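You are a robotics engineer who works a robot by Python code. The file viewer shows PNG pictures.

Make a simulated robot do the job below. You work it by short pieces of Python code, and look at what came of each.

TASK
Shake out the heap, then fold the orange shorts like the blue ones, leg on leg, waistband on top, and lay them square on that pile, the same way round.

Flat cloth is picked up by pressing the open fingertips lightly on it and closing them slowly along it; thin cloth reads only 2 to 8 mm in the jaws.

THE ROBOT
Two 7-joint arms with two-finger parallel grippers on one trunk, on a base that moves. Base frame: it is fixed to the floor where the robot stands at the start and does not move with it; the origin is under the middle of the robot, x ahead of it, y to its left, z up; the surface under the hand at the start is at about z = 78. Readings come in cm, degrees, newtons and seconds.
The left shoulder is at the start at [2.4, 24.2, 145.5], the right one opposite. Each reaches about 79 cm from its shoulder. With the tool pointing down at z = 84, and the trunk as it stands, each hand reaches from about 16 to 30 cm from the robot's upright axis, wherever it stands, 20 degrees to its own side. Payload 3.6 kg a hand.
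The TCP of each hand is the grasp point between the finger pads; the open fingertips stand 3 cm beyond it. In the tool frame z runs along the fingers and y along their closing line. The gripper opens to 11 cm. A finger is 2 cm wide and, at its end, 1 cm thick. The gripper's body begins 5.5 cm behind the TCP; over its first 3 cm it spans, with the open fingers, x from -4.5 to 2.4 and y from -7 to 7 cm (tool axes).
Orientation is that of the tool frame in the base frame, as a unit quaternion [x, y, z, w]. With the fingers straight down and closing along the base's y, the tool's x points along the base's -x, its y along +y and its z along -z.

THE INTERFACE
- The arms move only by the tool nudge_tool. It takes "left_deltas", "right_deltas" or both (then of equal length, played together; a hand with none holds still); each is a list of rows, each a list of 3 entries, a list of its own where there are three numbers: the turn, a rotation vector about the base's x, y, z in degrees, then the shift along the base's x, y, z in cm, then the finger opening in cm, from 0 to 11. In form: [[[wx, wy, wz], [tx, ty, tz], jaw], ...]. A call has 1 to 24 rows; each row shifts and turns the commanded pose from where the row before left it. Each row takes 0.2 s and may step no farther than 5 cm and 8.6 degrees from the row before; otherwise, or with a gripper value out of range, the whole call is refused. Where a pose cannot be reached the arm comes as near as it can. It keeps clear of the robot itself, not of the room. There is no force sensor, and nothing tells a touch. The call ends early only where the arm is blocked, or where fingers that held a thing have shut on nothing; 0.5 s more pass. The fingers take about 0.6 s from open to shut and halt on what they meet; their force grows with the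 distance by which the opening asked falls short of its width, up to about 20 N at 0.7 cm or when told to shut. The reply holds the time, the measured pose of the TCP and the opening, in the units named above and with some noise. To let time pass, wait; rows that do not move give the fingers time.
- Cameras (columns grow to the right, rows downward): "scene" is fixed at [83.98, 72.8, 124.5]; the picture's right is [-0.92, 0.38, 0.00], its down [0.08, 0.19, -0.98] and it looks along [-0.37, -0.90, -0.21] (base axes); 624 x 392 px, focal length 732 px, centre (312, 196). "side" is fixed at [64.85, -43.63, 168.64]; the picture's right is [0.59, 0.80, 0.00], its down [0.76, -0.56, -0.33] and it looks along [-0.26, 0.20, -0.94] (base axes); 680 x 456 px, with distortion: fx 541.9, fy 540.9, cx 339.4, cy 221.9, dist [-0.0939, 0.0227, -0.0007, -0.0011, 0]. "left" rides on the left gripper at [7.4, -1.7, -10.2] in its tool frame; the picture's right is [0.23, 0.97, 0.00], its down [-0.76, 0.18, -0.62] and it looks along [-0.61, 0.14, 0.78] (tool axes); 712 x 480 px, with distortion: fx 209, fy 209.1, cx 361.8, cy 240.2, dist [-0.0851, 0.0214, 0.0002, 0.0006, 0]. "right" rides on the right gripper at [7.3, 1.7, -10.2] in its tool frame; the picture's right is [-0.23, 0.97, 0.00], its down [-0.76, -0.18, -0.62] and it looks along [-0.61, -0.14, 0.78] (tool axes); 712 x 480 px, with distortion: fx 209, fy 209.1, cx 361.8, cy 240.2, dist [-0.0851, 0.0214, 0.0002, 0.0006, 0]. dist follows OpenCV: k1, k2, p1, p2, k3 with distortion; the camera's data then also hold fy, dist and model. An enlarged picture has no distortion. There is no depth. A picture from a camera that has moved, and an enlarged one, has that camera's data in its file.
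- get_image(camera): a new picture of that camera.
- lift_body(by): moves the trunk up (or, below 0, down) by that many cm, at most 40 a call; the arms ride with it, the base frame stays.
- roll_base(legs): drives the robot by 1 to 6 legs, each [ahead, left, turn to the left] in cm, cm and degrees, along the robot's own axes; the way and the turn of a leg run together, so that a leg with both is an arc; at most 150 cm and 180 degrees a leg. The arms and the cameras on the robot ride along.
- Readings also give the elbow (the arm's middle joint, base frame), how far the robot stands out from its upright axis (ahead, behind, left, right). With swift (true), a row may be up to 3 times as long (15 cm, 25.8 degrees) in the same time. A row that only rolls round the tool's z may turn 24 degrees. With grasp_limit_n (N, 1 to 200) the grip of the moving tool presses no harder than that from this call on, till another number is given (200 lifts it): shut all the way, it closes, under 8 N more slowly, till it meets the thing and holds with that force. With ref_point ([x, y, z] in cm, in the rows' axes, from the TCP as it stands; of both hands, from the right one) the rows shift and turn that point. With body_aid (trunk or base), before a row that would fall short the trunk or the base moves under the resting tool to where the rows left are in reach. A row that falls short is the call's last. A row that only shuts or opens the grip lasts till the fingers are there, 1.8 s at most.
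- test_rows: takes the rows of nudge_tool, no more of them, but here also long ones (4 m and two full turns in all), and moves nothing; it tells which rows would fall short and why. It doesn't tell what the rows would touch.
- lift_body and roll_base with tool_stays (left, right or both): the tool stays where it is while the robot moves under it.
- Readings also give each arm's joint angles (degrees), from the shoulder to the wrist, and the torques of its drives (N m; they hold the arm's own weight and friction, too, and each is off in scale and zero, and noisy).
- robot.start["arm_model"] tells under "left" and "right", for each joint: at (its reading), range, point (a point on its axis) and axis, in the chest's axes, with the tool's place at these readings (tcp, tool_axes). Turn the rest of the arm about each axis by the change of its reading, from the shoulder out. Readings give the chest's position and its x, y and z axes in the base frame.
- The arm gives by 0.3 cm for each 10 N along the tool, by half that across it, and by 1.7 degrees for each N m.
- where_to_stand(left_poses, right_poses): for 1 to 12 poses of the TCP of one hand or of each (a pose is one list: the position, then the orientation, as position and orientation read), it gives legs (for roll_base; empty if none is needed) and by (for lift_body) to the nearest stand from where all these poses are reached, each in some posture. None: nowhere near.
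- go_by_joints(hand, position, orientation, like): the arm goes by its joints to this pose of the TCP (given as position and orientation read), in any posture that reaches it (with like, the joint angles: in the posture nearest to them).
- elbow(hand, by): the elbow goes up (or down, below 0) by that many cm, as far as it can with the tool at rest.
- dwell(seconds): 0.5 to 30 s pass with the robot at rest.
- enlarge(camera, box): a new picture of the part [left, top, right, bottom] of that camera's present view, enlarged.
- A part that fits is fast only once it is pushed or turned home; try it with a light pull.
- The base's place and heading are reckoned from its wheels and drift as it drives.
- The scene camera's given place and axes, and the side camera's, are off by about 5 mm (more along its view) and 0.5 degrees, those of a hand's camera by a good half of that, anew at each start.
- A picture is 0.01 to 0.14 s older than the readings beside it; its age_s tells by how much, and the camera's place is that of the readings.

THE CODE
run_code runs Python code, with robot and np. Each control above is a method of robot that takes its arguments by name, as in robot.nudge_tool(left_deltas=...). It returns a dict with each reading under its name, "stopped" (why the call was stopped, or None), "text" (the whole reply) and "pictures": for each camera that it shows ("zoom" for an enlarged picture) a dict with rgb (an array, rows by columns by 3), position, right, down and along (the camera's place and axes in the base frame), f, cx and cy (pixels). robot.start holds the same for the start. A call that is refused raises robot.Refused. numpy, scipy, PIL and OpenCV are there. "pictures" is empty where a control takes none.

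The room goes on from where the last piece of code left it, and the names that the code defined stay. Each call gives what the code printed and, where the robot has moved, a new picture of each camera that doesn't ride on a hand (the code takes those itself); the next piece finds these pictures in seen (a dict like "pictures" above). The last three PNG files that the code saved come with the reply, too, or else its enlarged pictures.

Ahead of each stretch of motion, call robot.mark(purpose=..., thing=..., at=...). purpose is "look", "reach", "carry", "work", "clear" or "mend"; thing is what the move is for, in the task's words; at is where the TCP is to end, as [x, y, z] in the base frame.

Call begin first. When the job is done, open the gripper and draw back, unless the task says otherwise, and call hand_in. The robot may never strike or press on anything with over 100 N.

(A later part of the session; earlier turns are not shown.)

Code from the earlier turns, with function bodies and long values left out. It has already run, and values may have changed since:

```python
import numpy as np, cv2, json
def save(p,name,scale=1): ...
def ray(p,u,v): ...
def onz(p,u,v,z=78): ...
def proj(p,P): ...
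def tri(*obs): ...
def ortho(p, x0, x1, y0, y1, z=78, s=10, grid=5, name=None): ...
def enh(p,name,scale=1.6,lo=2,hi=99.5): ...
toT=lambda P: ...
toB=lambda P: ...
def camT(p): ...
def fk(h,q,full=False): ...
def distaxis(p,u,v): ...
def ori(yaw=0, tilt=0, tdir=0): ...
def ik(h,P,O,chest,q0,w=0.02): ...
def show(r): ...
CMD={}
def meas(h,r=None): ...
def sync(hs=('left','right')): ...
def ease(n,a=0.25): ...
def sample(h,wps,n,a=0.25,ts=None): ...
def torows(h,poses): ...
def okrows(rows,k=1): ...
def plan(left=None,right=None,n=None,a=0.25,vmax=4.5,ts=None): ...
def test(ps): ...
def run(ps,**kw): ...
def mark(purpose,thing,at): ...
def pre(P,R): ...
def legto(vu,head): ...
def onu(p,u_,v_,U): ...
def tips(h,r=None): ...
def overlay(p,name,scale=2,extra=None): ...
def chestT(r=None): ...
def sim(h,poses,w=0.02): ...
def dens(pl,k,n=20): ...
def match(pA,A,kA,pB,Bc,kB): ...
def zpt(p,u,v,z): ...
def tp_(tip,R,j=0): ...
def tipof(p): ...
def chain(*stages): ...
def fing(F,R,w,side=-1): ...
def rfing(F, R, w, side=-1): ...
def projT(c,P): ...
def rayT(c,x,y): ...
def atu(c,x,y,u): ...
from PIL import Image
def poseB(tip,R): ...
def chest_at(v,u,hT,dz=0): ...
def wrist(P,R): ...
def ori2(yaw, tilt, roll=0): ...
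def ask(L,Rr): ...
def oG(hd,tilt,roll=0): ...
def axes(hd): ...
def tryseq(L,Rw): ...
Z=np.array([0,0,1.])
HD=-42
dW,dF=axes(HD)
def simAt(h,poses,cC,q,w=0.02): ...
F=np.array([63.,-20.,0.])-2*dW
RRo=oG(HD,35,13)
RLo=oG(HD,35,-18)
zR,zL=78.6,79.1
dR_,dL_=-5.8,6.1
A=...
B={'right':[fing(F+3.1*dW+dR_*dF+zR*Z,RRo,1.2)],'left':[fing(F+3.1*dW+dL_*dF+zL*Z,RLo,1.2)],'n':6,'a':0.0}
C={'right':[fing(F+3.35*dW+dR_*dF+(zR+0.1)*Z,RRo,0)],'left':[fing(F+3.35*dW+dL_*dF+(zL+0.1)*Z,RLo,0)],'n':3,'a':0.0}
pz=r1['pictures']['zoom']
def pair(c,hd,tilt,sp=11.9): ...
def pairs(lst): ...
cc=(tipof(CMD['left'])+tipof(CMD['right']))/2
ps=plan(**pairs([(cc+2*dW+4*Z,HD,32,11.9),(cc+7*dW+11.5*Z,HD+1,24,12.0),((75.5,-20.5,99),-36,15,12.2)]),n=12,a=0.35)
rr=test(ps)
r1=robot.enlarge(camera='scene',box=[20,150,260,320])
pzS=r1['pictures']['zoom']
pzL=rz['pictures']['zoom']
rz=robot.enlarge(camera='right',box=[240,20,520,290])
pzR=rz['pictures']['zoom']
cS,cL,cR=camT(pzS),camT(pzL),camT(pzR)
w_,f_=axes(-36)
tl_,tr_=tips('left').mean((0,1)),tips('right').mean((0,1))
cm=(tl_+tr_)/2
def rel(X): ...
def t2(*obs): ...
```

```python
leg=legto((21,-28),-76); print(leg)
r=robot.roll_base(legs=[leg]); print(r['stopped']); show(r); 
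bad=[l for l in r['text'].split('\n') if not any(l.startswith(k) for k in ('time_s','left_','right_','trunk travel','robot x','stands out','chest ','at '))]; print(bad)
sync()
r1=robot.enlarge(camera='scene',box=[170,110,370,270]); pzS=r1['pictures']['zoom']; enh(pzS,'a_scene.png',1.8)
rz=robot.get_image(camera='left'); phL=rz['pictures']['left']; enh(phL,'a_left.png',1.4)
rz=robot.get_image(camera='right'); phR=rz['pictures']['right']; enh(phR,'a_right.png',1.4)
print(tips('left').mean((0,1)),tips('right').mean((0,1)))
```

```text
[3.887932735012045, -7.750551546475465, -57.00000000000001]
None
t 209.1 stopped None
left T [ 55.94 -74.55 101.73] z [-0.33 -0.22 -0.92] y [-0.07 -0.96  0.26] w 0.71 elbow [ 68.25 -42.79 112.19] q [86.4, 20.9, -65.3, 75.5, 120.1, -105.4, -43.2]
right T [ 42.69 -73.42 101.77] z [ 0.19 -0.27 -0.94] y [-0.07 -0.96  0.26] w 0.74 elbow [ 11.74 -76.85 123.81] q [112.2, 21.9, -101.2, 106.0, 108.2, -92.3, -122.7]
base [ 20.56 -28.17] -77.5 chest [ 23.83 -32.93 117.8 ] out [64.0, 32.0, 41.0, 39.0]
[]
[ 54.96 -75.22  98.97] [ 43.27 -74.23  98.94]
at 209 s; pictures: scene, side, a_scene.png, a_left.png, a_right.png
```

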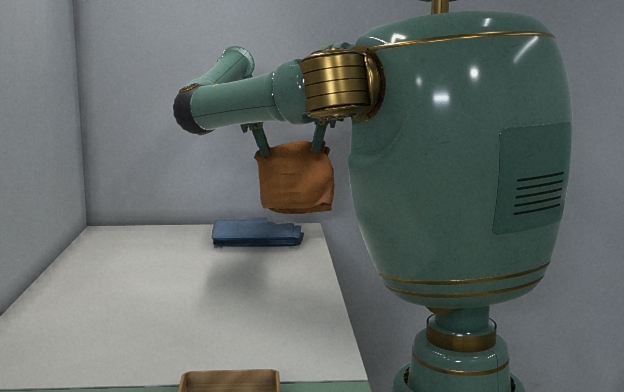

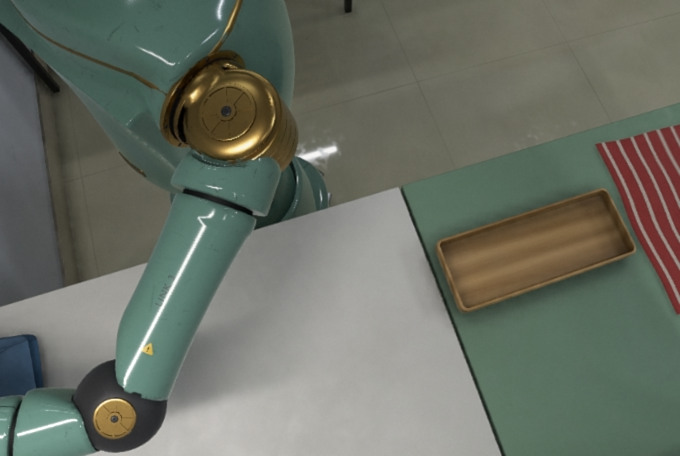

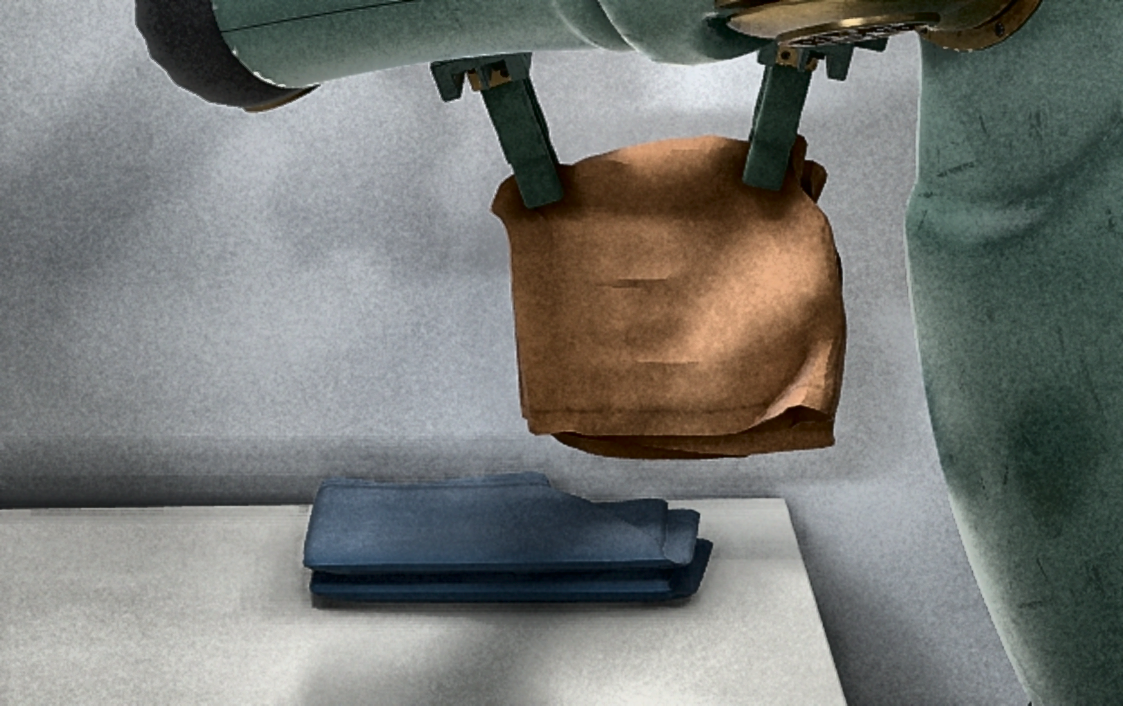

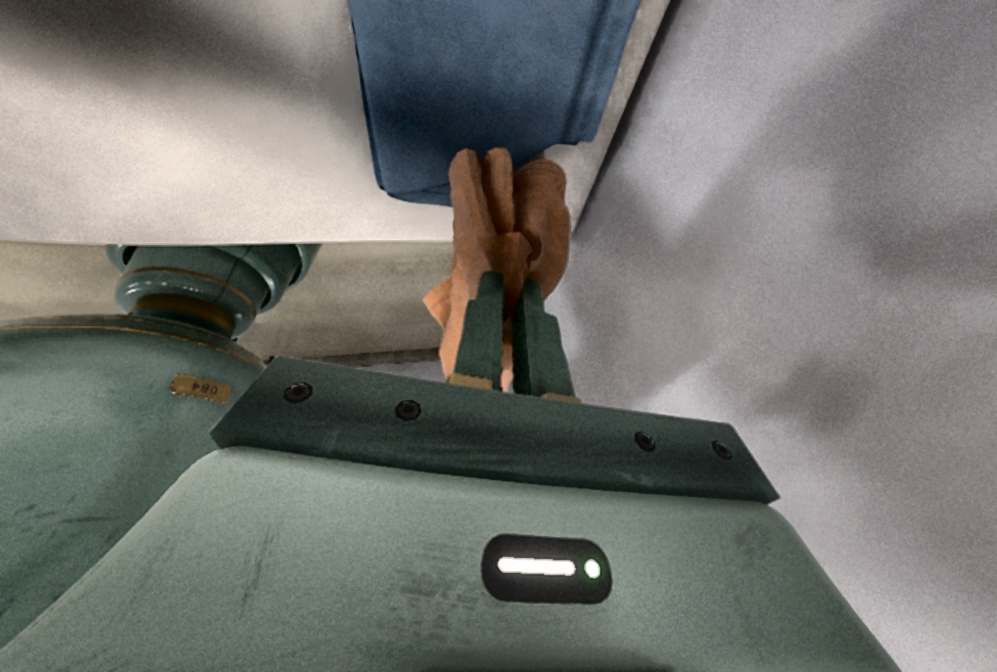

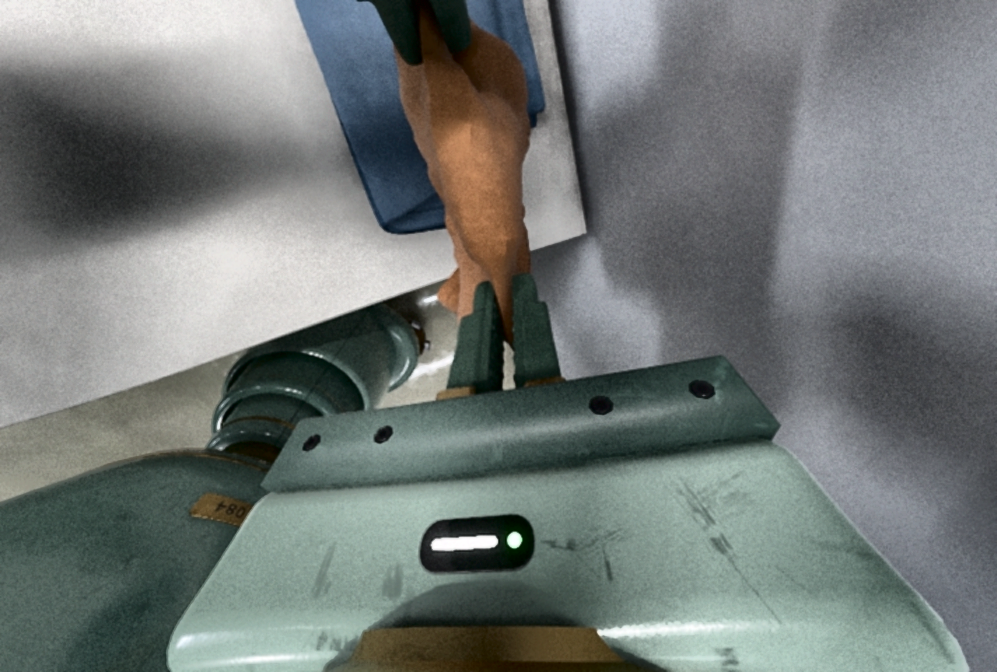

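```python
cS=camT(pzS)
for h,(x,y) in (('left',(545,205)),('right',(763,188))):
    t=tips(h)[0].mean(0); print(h,'told',np.round(t,2),'scene',np.round(atu(cS,x/1.8,y/1.8,t[1]),2))
rz=robot.enlarge(camera='left',box=[200,0,520,220]); pzL=rz['pictures']['zoom']
rz=robot.enlarge(camera='right',box=[180,0,460,220]); pzR=rz['pictures']['zoom']
a=ortho(camT(phL),40,74,-94,-58,z=80.2-0.0,s=16,grid=2)
b=ortho(camT(phR),40,74,-94,-58,z=80.0,s=16,grid=2)
Image.fromarray(np.clip(np.hstack([a,b]).astype(float)*1.3,0,255).astype(np.uint8)).save('o.png')
for nm,c,(x,y),z in [('L tab corner',camT(phL),(575,238),78.2),('L tab edge far',camT(phL),(670,2),78.2),('L blue wn',camT(phL),(594,140),80.6),('L blue fold near',camT(phL),(381,186),80.4),('L blue fold mid',camT(phL),(352,3),80.4),('L blue waist mid',camT(phL),(640,3),80.6),
  ('R tab corner',camT(phR),(586,233),77.8),('R tab edge',camT(phR),(548,2),77.8),('R blue wn',camT(phR),(545,110),80.2),('R blue fold near',camT(phR),(384,226),80.0),('R blue fold mid',camT(phR),(297,2),80.0),('R tab front',camT(phR),(2,427),77.8)]:
    print(nm,np.round(onz(c,x/1.4,y/1.4,z) if False else zpt(c,x/1.4,y/1.4,z),1))
```

```text
left told [ 55.02 -74.39  98.75] scene [ 56.07 -74.39  97.69]
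right told [ 43.33 -73.4   98.71] scene [ 44.49 -73.4   98.65]
L tab corner [ 40.9 -91.2  78.2]
L tab edge far [ 64.4 -90.9  78.2]
L blue wn [ 54.9 -87.3  80.6]
L blue fold near [ 49.4 -67.1  80.4]
L blue fold mid [ 61.8 -67.6  80.4]
L blue waist mid [ 64.2 -87.1  80.6]
R tab corner [ 40.4 -88.7  77.8]
R tab edge [ 63.3 -89.5  77.8]
R blue wn [ 54.1 -85.8  80.2]
R blue fold near [ 48.6 -66.5  80. ]
R blue fold mid [ 66.6 -67.5  80. ]
R tab front [ 42.5 -18.8  77.8]
at 209 s; pictures: o.png
```

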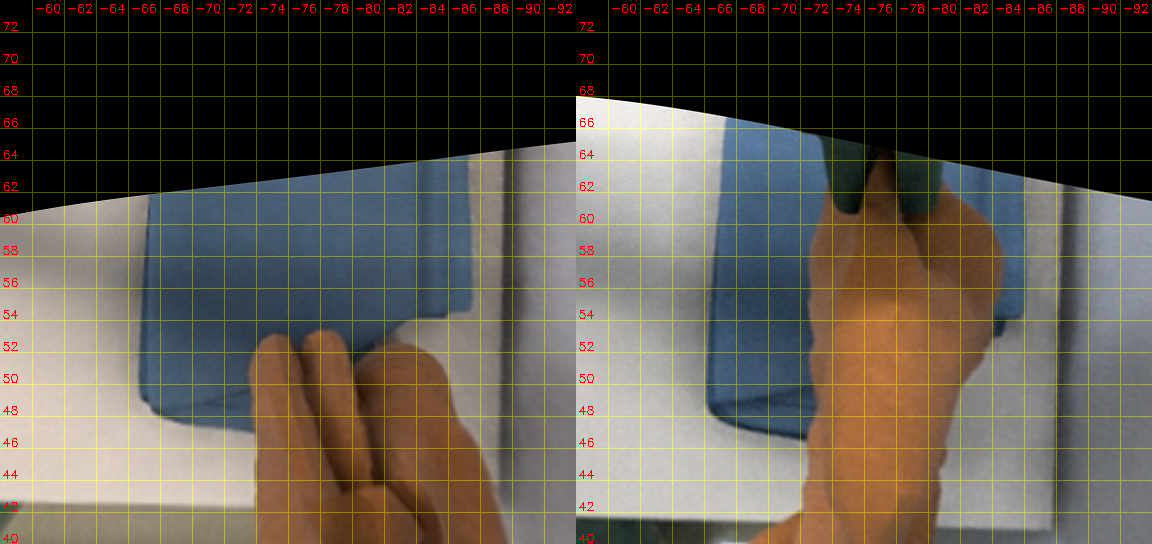

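```python
def pr2(v,u,z,tilt,dzL=1.0,hd=-92,sp=11.9,du=-1.0,j=0):
    return tp_((v+sp/2,u+du/2,z+dzL),oG(hd,tilt,-18),j), tp_((v-sp/2,u-du/2,z),oG(hd,tilt,13),j)
def prs(lst): return dict(left=[p[0] for p in lst],right=[p[1] for p in lst])
CMD['left'][2]=0;CMD['right'][2]=0
A=dict(**prs([pr2(54.5,-79.3,98.2,20,0.6),pr2(57.9,-82.3,94.6,24)]),n=8,a=0.35)
B=dict(**prs([pr2(57.9,-82.0,92.9,25),pr2(57.9,-80.0,91.2,26),pr2(58.0,-78.1,89.5,28),pr2(58.1,-74.2,85.4,34,0.9),pr2(58.2,-70.3,81.8,42,0.8)]),n=14)
full,parts=chain(A,B)
rr=test(full)
for h in ('left','right'):
    for q,e,el in sim(h,full[h])[::3]: print(h,np.round(q),round(e,2),np.round(el))
assert 'every row' in rr['text']
mark('carry','orange shorts onto the blue pile',(52.3,-68,84))
r=run(parts[0])
r1=robot.enlarge(camera='scene',box=[185,145,345,255]); pzS=r1['pictures']['zoom']; enh(pzS,'a_scene.png',1.8)
rz=robot.get_image(camera='left'); phL=rz['pictures']['left']; enh(phL,'a_left.png',1.4)
rz=robot.get_image(camera='right'); phR=rz['pictures']['right']; enh(phR,'a_right.png',1.4)
```

```text
22 rows: every row is in reach
left [  86.   20.  -65.   74.  120. -105.  -45.] 0.0 [ 68. -43. 112.]
left [  87.   17.  -62.   59.  115. -102.  -57.] 0.0 [ 67. -44. 112.]
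left [ 86.  12. -59.  42. 110. -95. -74.] 0.0 [ 65. -46. 112.]
left [ 84.  12. -59.  42. 109. -91. -77.] 0.0 [ 65. -46. 111.]
left [ 76.  22. -59.  60. 106. -86. -74.] 0.0 [ 68. -41. 107.]
left [ 67.  30. -57.  73. 101. -77. -77.] 0.0 [ 70. -36. 104.]
left [ 57.  37. -54.  83.  95. -65. -83.] 0.0 [ 71. -31. 101.]
left [ 51.  40. -52.  87.  93. -59. -88.] 0.0 [ 71. -28. 100.]
right [ 112.   21. -101.  104.  108.  -92. -124.] 0.0 [ 12. -77. 124.]
right [ 108.   16. -100.   92.  103.  -91. -133.] 0.0 [ 15. -76. 122.]
right [ 104.    9. -102.   79.   95.  -87. -139.] 0.0 [ 18. -75. 119.]
right [ 102.    8. -103.   78.   92.  -86. -138.] 0.0 [ 19. -75. 118.]
right [ 100.    6. -106.   83.   87.  -86. -129.] 0.0 [ 20. -74. 117.]
right [  97.    1. -111.   86.   80.  -89. -118.] 0.0 [ 22. -73. 115.]
right [  93.   -6. -117.   85.   76.  -95. -107.] 0.0 [ 25. -70. 113.]
right [  91.  -10. -120.   84.   74.  -99. -101.] 0.0 [ 26. -69. 112.]
NOTE ["left joints allow a turn about the tool's z of: [90.0, -250.0]", "right joints allow a turn about the tool's z of: [310.0, -30.0]"]
t 211.4 stopped None
left T [ 64.79 -81.65  98.18] z [-0.32 -0.37 -0.87] y [-0.03 -0.91  0.4 ] w 0.71 elbow [ 64.22 -46.52 112.1 ] q [86.0, 10.5, -56.9, 39.6, 108.8, -94.7, -76.4]
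right T [ 51.43 -80.49  97.26] z [ 0.21 -0.41 -0.89] y [-0.03 -0.91  0.41] w 0.74 elbow [ 18.8  -74.76 118.71] q [102.2, 8.5, -101.0, 77.9, 93.8, -87.4, -139.1]
base [ 20.56 -28.17] -77.5 chest [ 23.84 -32.91 117.8 ] out [73.0, 32.0, 35.0, 33.0]
left meas-cmd [-0.03  0.03 -0.03] 0.3
right meas-cmd [ 0.11  0.1  -0.01] 0.1
at 213 s; pictures: scene, side, a_scene.png, a_left.png, a_right.png
```

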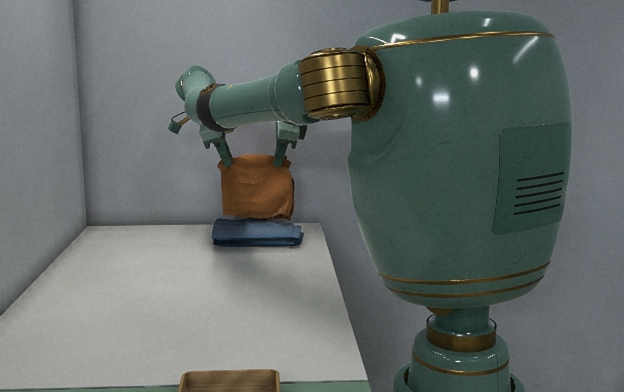

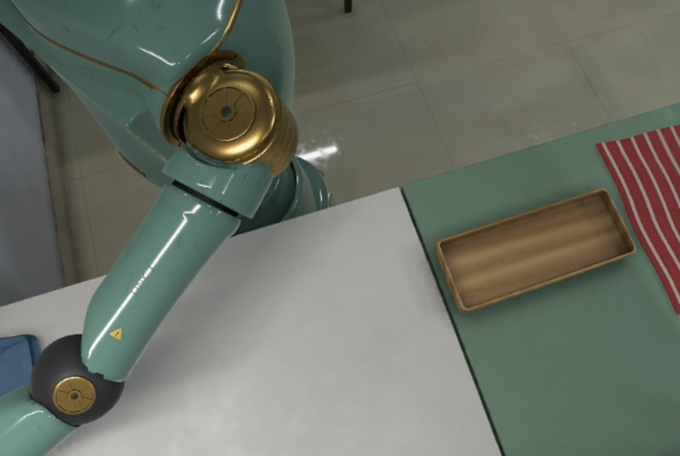

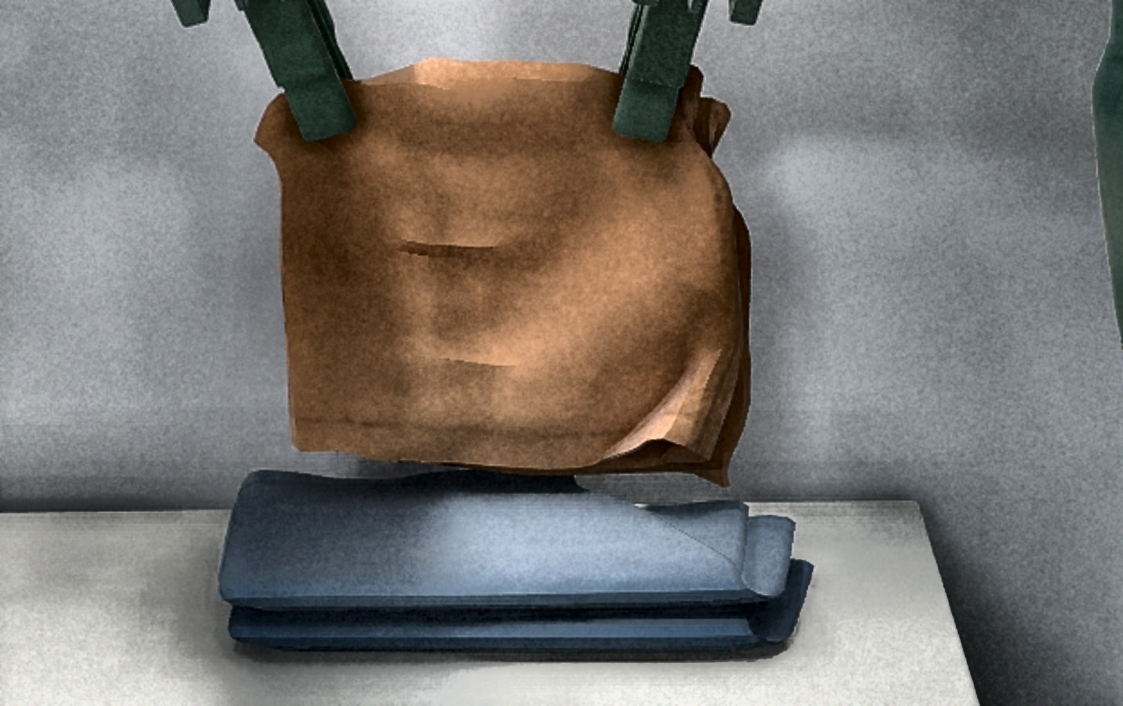

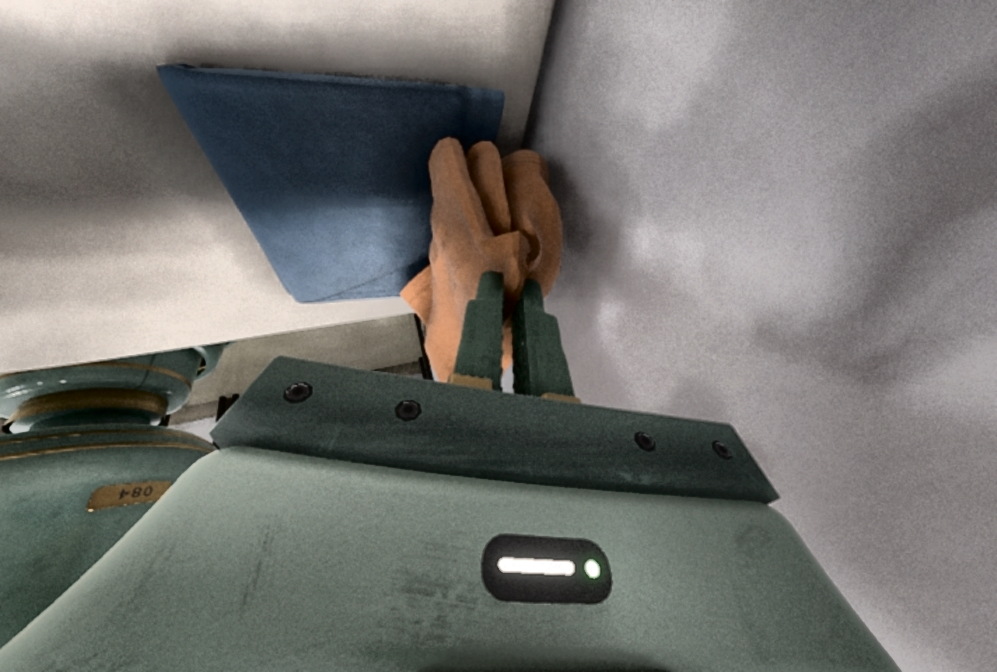

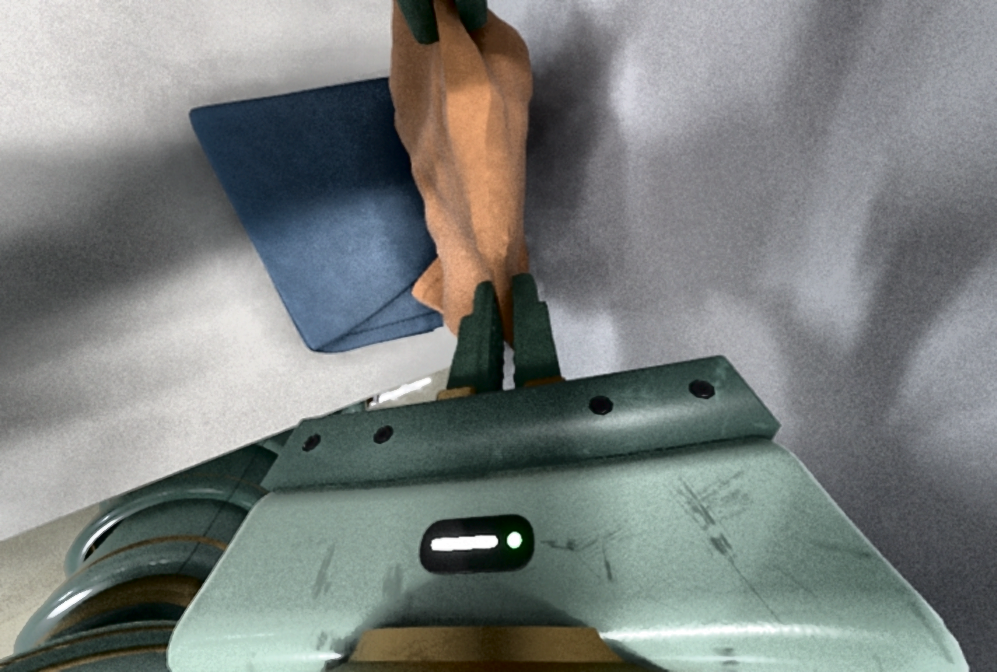

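```python
r1=robot.enlarge(camera='scene',box=[240,180,320,235]); p6=r1['pictures']['zoom']; enh(p6,'a_scene.png',1.6)
rz=robot.enlarge(camera='right',box=[260,150,360,250]); pR6=rz['pictures']['zoom']; enh(pR6,'a_right.png',1.2)
rz=robot.enlarge(camera='left',box=[250,160,350,260]); pL6=rz['pictures']['zoom']; enh(pL6,'a_left.png',1.2)
```

```text
at 217 s; pictures: a_scene.png, a_right.png, a_left.png
```

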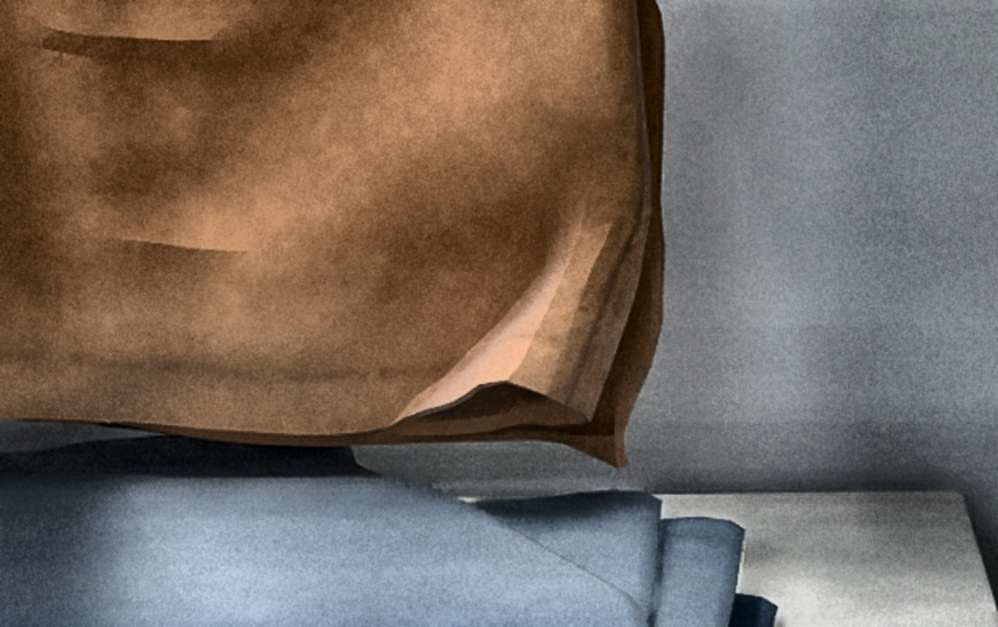

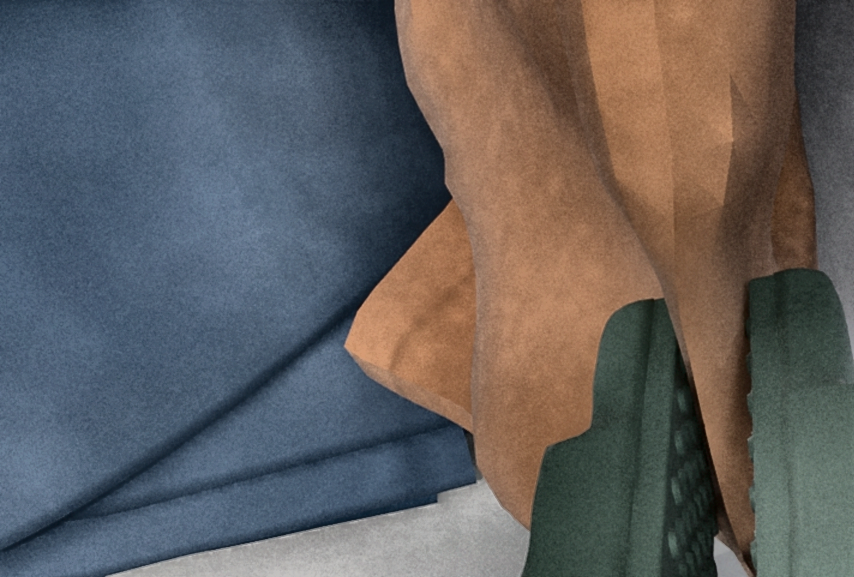

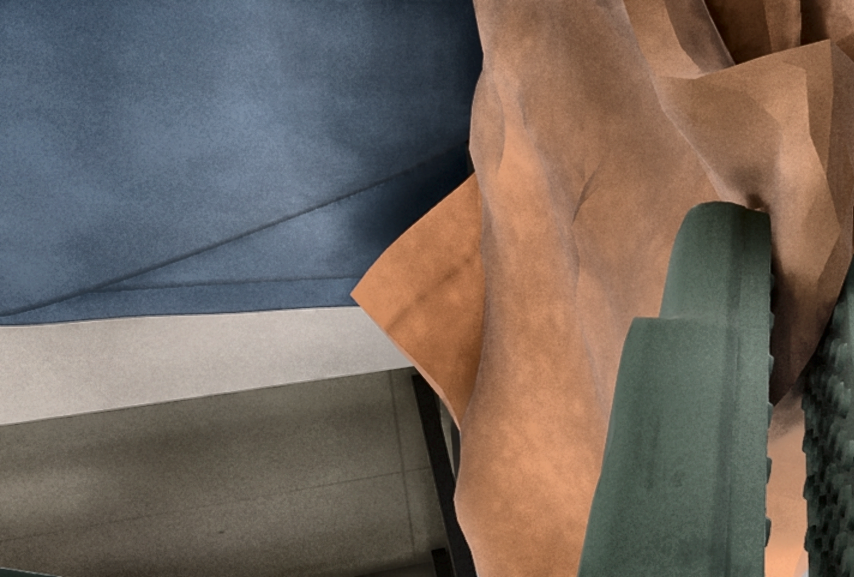

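```python
B=dict(**prs([pr2(57.9,-82.3,93.0,26),pr2(57.9,-80.0,91.4,27),pr2(58.0,-77.9,89.6,29),pr2(58.1,-74.0,85.5,35,0.9),pr2(58.2,-70.3,82.0,42,0.9)]),n=15)
ps=plan(**B); print([okrows(torows(h,ps[h])) for h in ps])
rr=test(ps); assert 'every row' in rr['text']
r=run(ps)
r1=robot.enlarge(camera='scene',box=[185,165,345,265]); pzS=r1['pictures']['zoom']; enh(pzS,'a_scene.png',1.8)
rz=robot.get_image(camera='left'); phL=rz['pictures']['left']; enh(phL,'a_left.png',1.5)
rz=robot.get_image(camera='right'); phR=rz['pictures']['right']; enh(phR,'a_right.png',1.5)
```

```text
[True, True]
15 rows: every row is in reach
NOTE ["left joints allow a turn about the tool's z of: [80.0, -260.0]", "right joints allow a turn about the tool's z of: [320.0, -70.0]"]
t 220.7 stopped None
left T [ 65.11 -68.83  85.05] z [-0.33 -0.63 -0.71] y [-0.02 -0.74  0.67] w 0.71 elbow [ 70.56 -27.94  99.7 ] q [50.4, 40.0, -50.8, 87.4, 93.4, -59.7, -87.8]
right T [ 51.64 -67.76  84.28] z [ 0.21 -0.65 -0.73] y [-0.02 -0.75  0.67] w 0.74 elbow [ 26.16 -68.73 111.98] q [91.4, -9.4, -119.2, 84.5, 74.8, -99.5, -101.3]
base [ 20.56 -28.17] -77.5 chest [ 23.84 -32.9  117.74] out [60.0, 32.0, 50.0, 30.0]
left meas-cmd [-0.04  0.09  0.03] 0.2
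right meas-cmd [0.   0.06 0.11] 0.5
at 222 s; pictures: scene, side, a_scene.png, a_left.png, a_right.png
```

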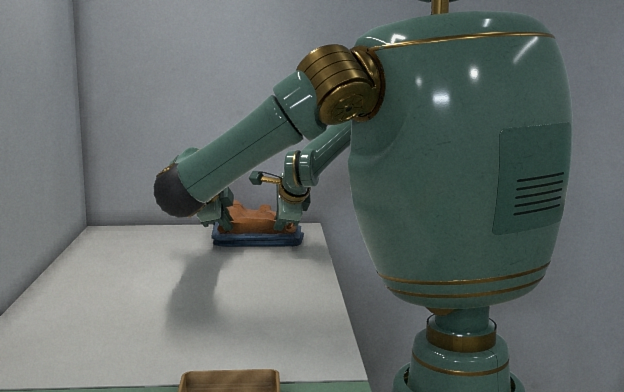

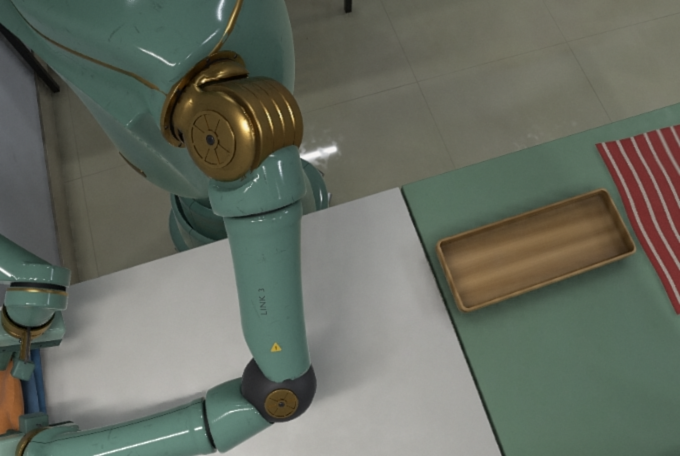

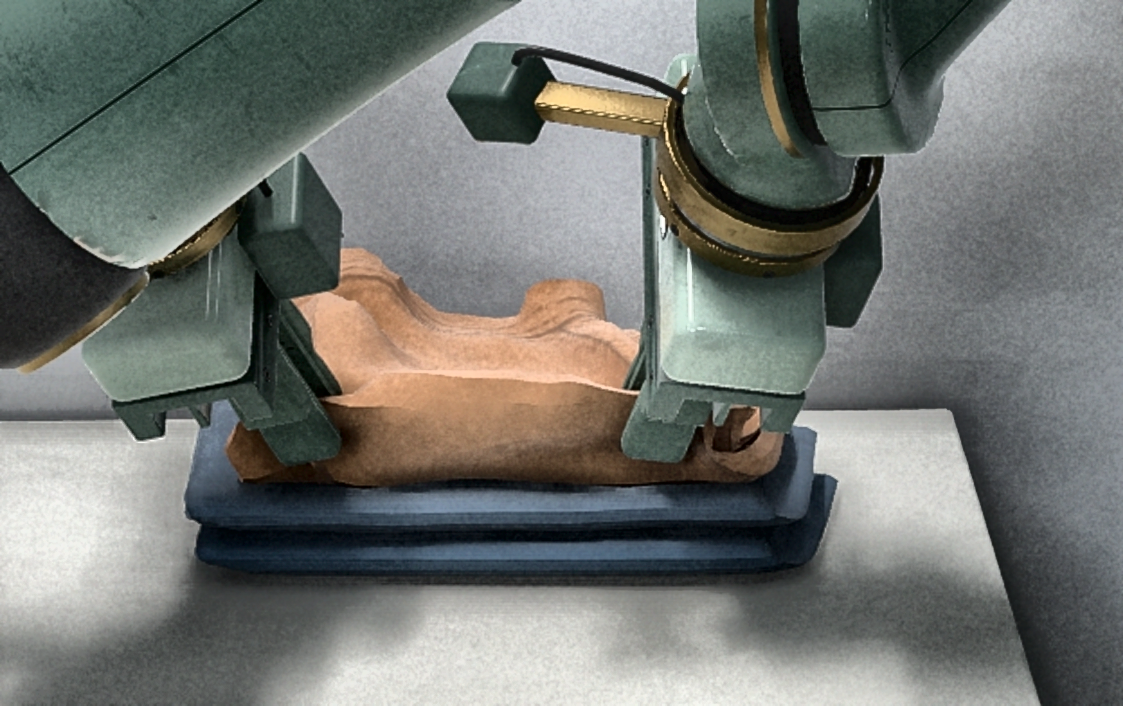

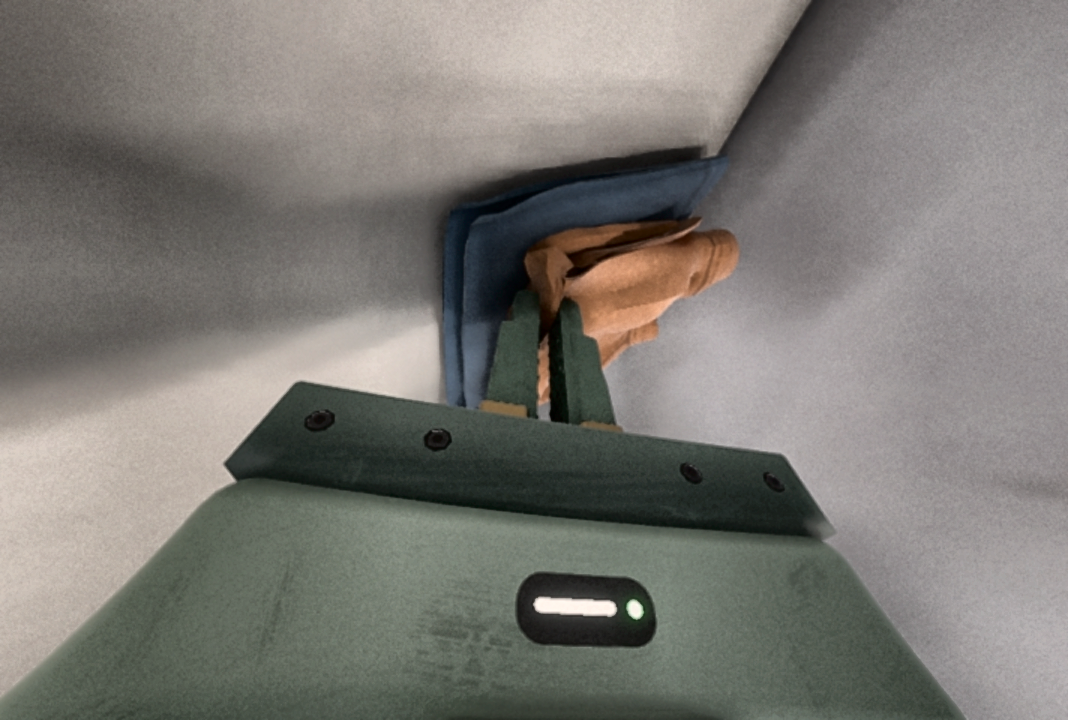

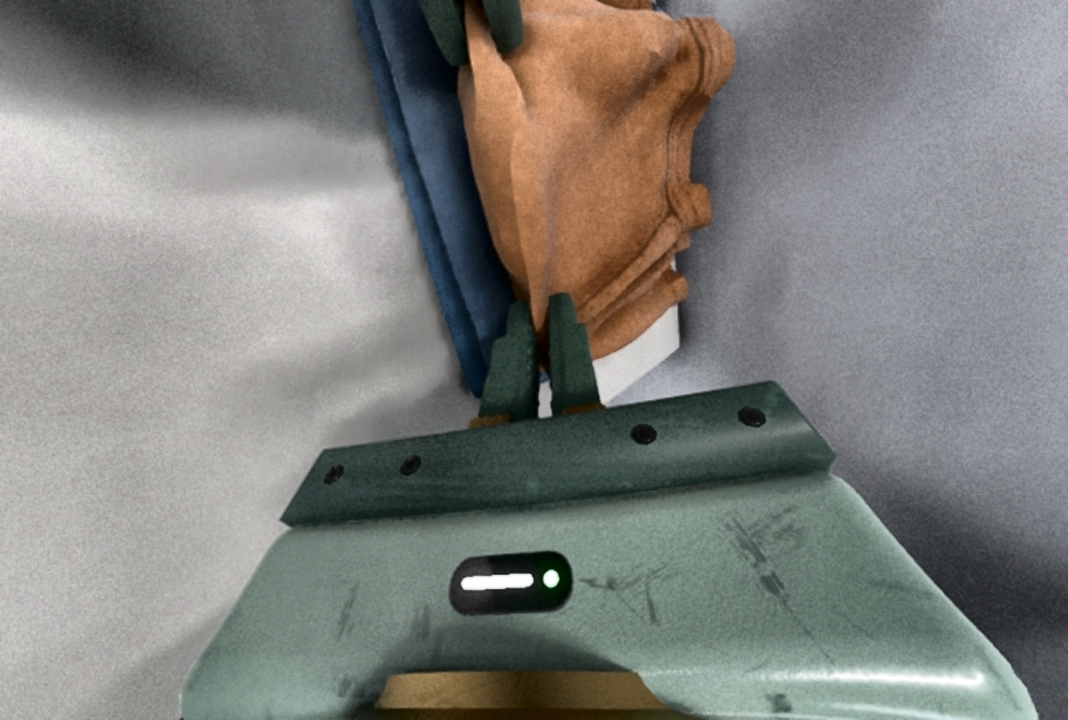

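```python
r1=robot.enlarge(camera='side',box=[0,330,110,456]); pzT=r1['pictures']['zoom']; enh(pzT,'a_side.png',1.5)
rz=robot.enlarge(camera='left',box=[280,80,510,260]); pzL=rz['pictures']['zoom']; enh(pzL,'a_left.png',1.5)
rz=robot.enlarge(camera='right',box=[230,0,510,280]); pzR=rz['pictures']['zoom']; enh(pzR,'a_right.png',1.5)
cS=camT(pzS); cL=camT(phL); cR=camT(phR)
print(tips('left').mean(1),tips('right').mean(1))
for nm,obs in [('waist far top',[(cS,355/1.8,250/1.8),(cR,715/1.5,22/1.5)]),('waist near top',[(cS,570/1.8,281/1.8),(cR,702/1.5,186/1.5)])]:
    print(nm,t2(*obs))
print(zpt(cL,700/1.5,218/1.5,82.2),zpt(cL,727/1.5,157/1.5,81),zpt(cL,470/1.5,220/1.5,81),zpt(cL,528/1.5,250/1.5,82))
```

```text
[[ 64.13 -70.08  82.36]
 [ 64.09 -71.34  83.51]] [[ 52.28 -69.08  81.52]
 [ 52.24 -70.38  82.68]]
waist far top (array([ 63.1 , -81.99,  84.92]), 0.96)
waist near top (array([ 55.99, -78.42,  85.21]), 0.25)
[ 65.25 -84.76  82.2 ] [ 68.61 -86.13  81.  ] [ 68.59 -67.87  81.  ] [ 67.32 -69.9   82.  ]
at 222 s; pictures: a_side.png, a_left.png, a_right.png
```

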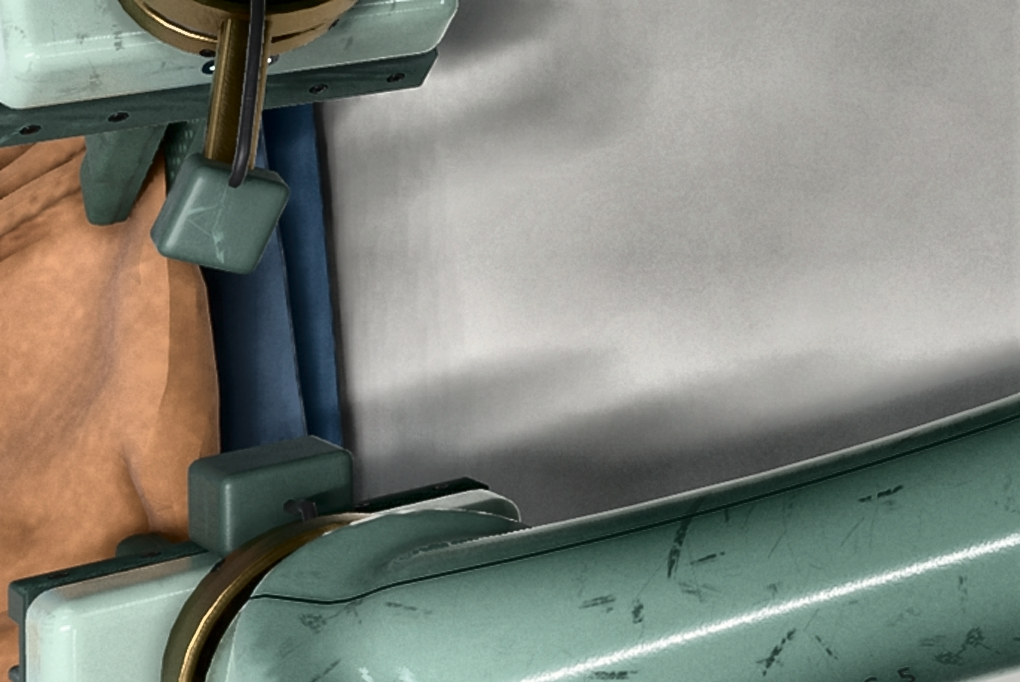

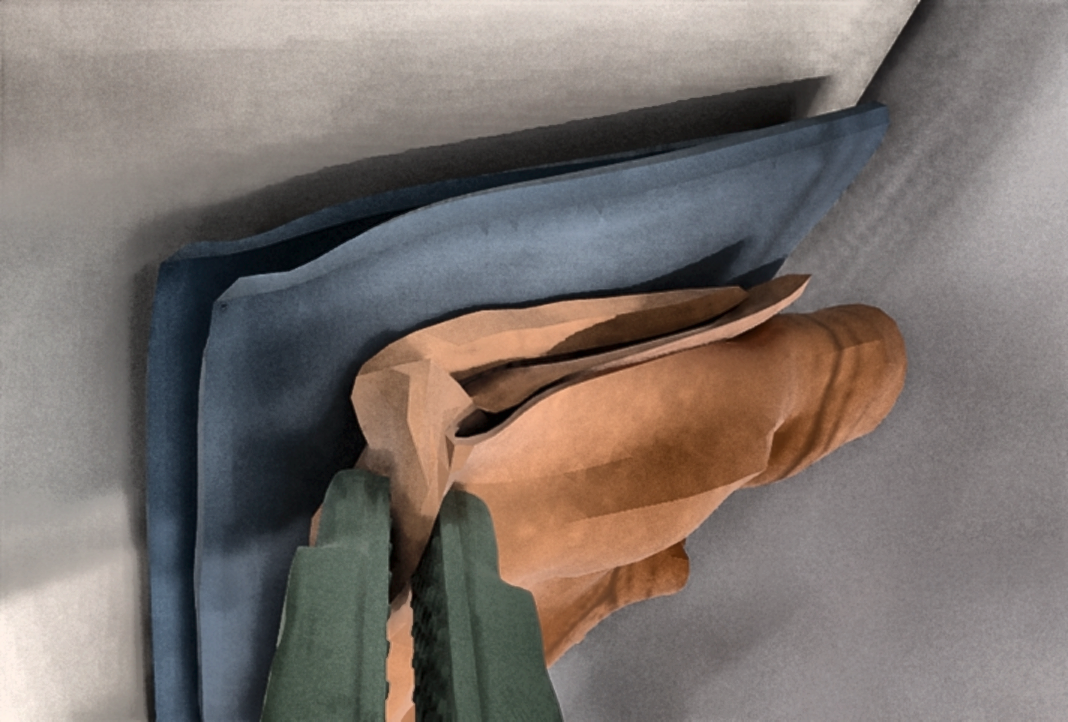

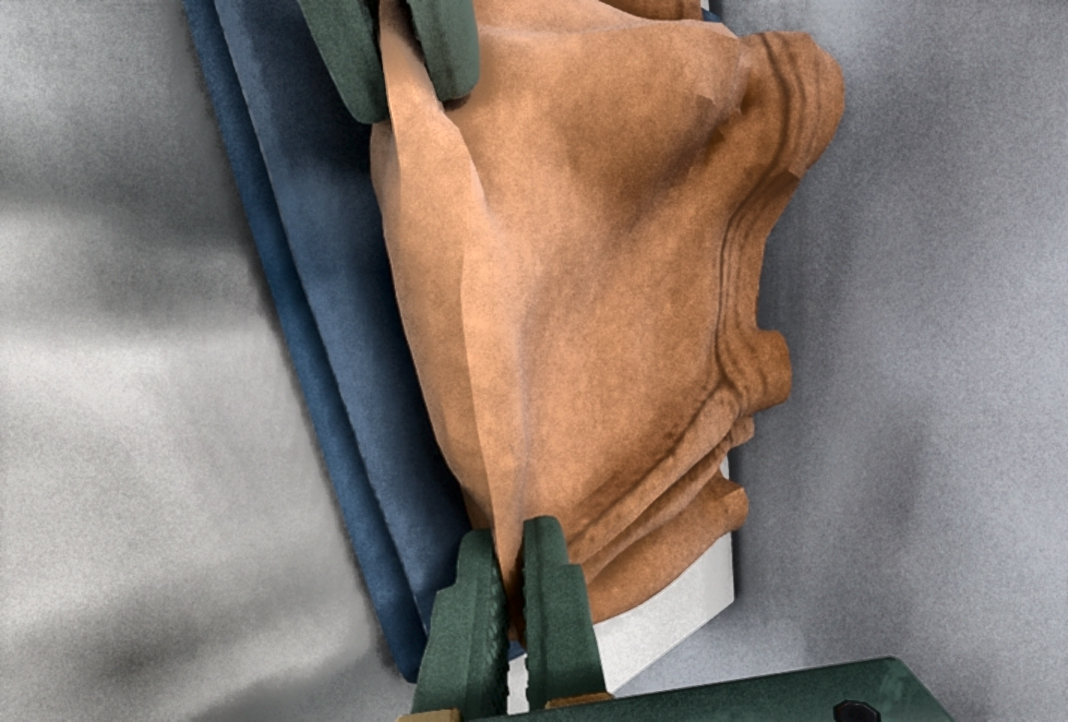

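```python
def fr2(v,u,z,tilt,w,dzL=0.9,hd=-92,sp=11.9,du=-1.0):
    return fing((v+sp/2,u+du/2,z+dzL),oG(hd,tilt,-18),w), fing((v-sp/2,u-du/2,z),oG(hd,tilt,13),w)
A=dict(**prs([pr2(58.3,-69.5,81.9,44,0.9)]),n=2,a=0)
B=dict(**prs([fr2(58.3,-66.0,81.75,44,4.2)]),n=5,a=0)
C=dict(**prs([fr2(58.3,-64.3,83.2,43,4.5),fr2(58.3,-64.3,87.0,38,4.5)]),n=5)
ps,parts=chain(A,B,C)
for p in ps['right']: 
    M=p[1].as_matrix(); t=tipof(p); print(np.round(t-M[:,1]*max(p[2],.7)/2,1),np.round(t+M[:,1]*max(p[2],.7)/2,1),round(p[2],1))
rr=test(ps); assert 'every row' in rr['text']
r=run({h:ps[h][:2] for h in ps}) if False else None
mark('clear','orange shorts',(51.6,-64,91))
r=run(ps)
r1=robot.enlarge(camera='scene',box=[185,165,345,265]); pzS=r1['pictures']['zoom']; enh(pzS,'a_scene.png',1.8)
rz=robot.enlarge(camera='left',box=[280,40,560,280]); pzL=rz['pictures']['zoom']; enh(pzL,'a_left.png',1.5)
rz=robot.enlarge(camera='right',box=[230,0,540,280]); pzR=rz['pictures']['zoom']; enh(pzR,'a_right.png',1.5)
```

```text
[ 52.3 -69.1  81.7] [ 52.3 -69.7  82.2] 0.0
[ 52.4 -68.7  81.7] [ 52.3 -69.3  82.1] 0.0
[ 52.4 -68.3  81.9] [ 52.3 -68.9  82.5] 0.8
[ 52.4 -67.6  81.8] [ 52.3 -68.8  83. ] 1.7
[ 52.4 -66.9  81.8] [ 52.3 -68.7  83.6] 2.5
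[ 52.4 -66.2  81.8] [ 52.3 -68.6  84.1] 3.4
[ 52.4 -65.5  81.8] [ 52.2 -68.5  84.7] 4.2
[ 52.4 -64.7  82.2] [ 52.2 -67.8  85.2] 4.3
[ 52.4 -63.8  83.3] [ 52.2 -67.1  86.3] 4.5
[ 52.4 -63.7  84.6] [ 52.2 -67.1  87.5] 4.5
[ 52.4 -63.7  86.2] [ 52.2 -67.2  89. ] 4.5
[ 52.4 -63.8  87. ] [ 52.2 -67.3  89.8] 4.5
12 rows: every row is in reach
NOTE ["left joints allow a turn about the tool's z of: [100.0, -250.0]", "right joints allow a turn about the tool's z of: [270.0, -70.0]"]
t 224.4 stopped None
left T [ 65.2  -64.79  91.56] z [-0.32 -0.58 -0.75] y [-0.03 -0.79  0.62] w 4.56 elbow [ 73.25 -25.01 103.5 ] q [54.6, 49.4, -51.0, 101.2, 98.2, -68.9, -73.3]
right T [ 51.77 -63.72  90.73] z [ 0.2  -0.6  -0.77] y [-0.03 -0.79  0.61] w 4.5 elbow [ 26.46 -68.95 115.39] q [96.7, -9.2, -110.4, 92.8, 86.6, -109.3, -96.6]
base [ 20.56 -28.17] -77.5 chest [ 23.82 -32.9  117.84] out [58.0, 32.0, 54.0, 30.0]
left meas-cmd [0.03 0.06 0.03] 0.4
right meas-cmd [0.09 0.03 0.04] 0.2
at 224 s; pictures: scene, side, a_scene.png, a_left.png, a_right.png
```

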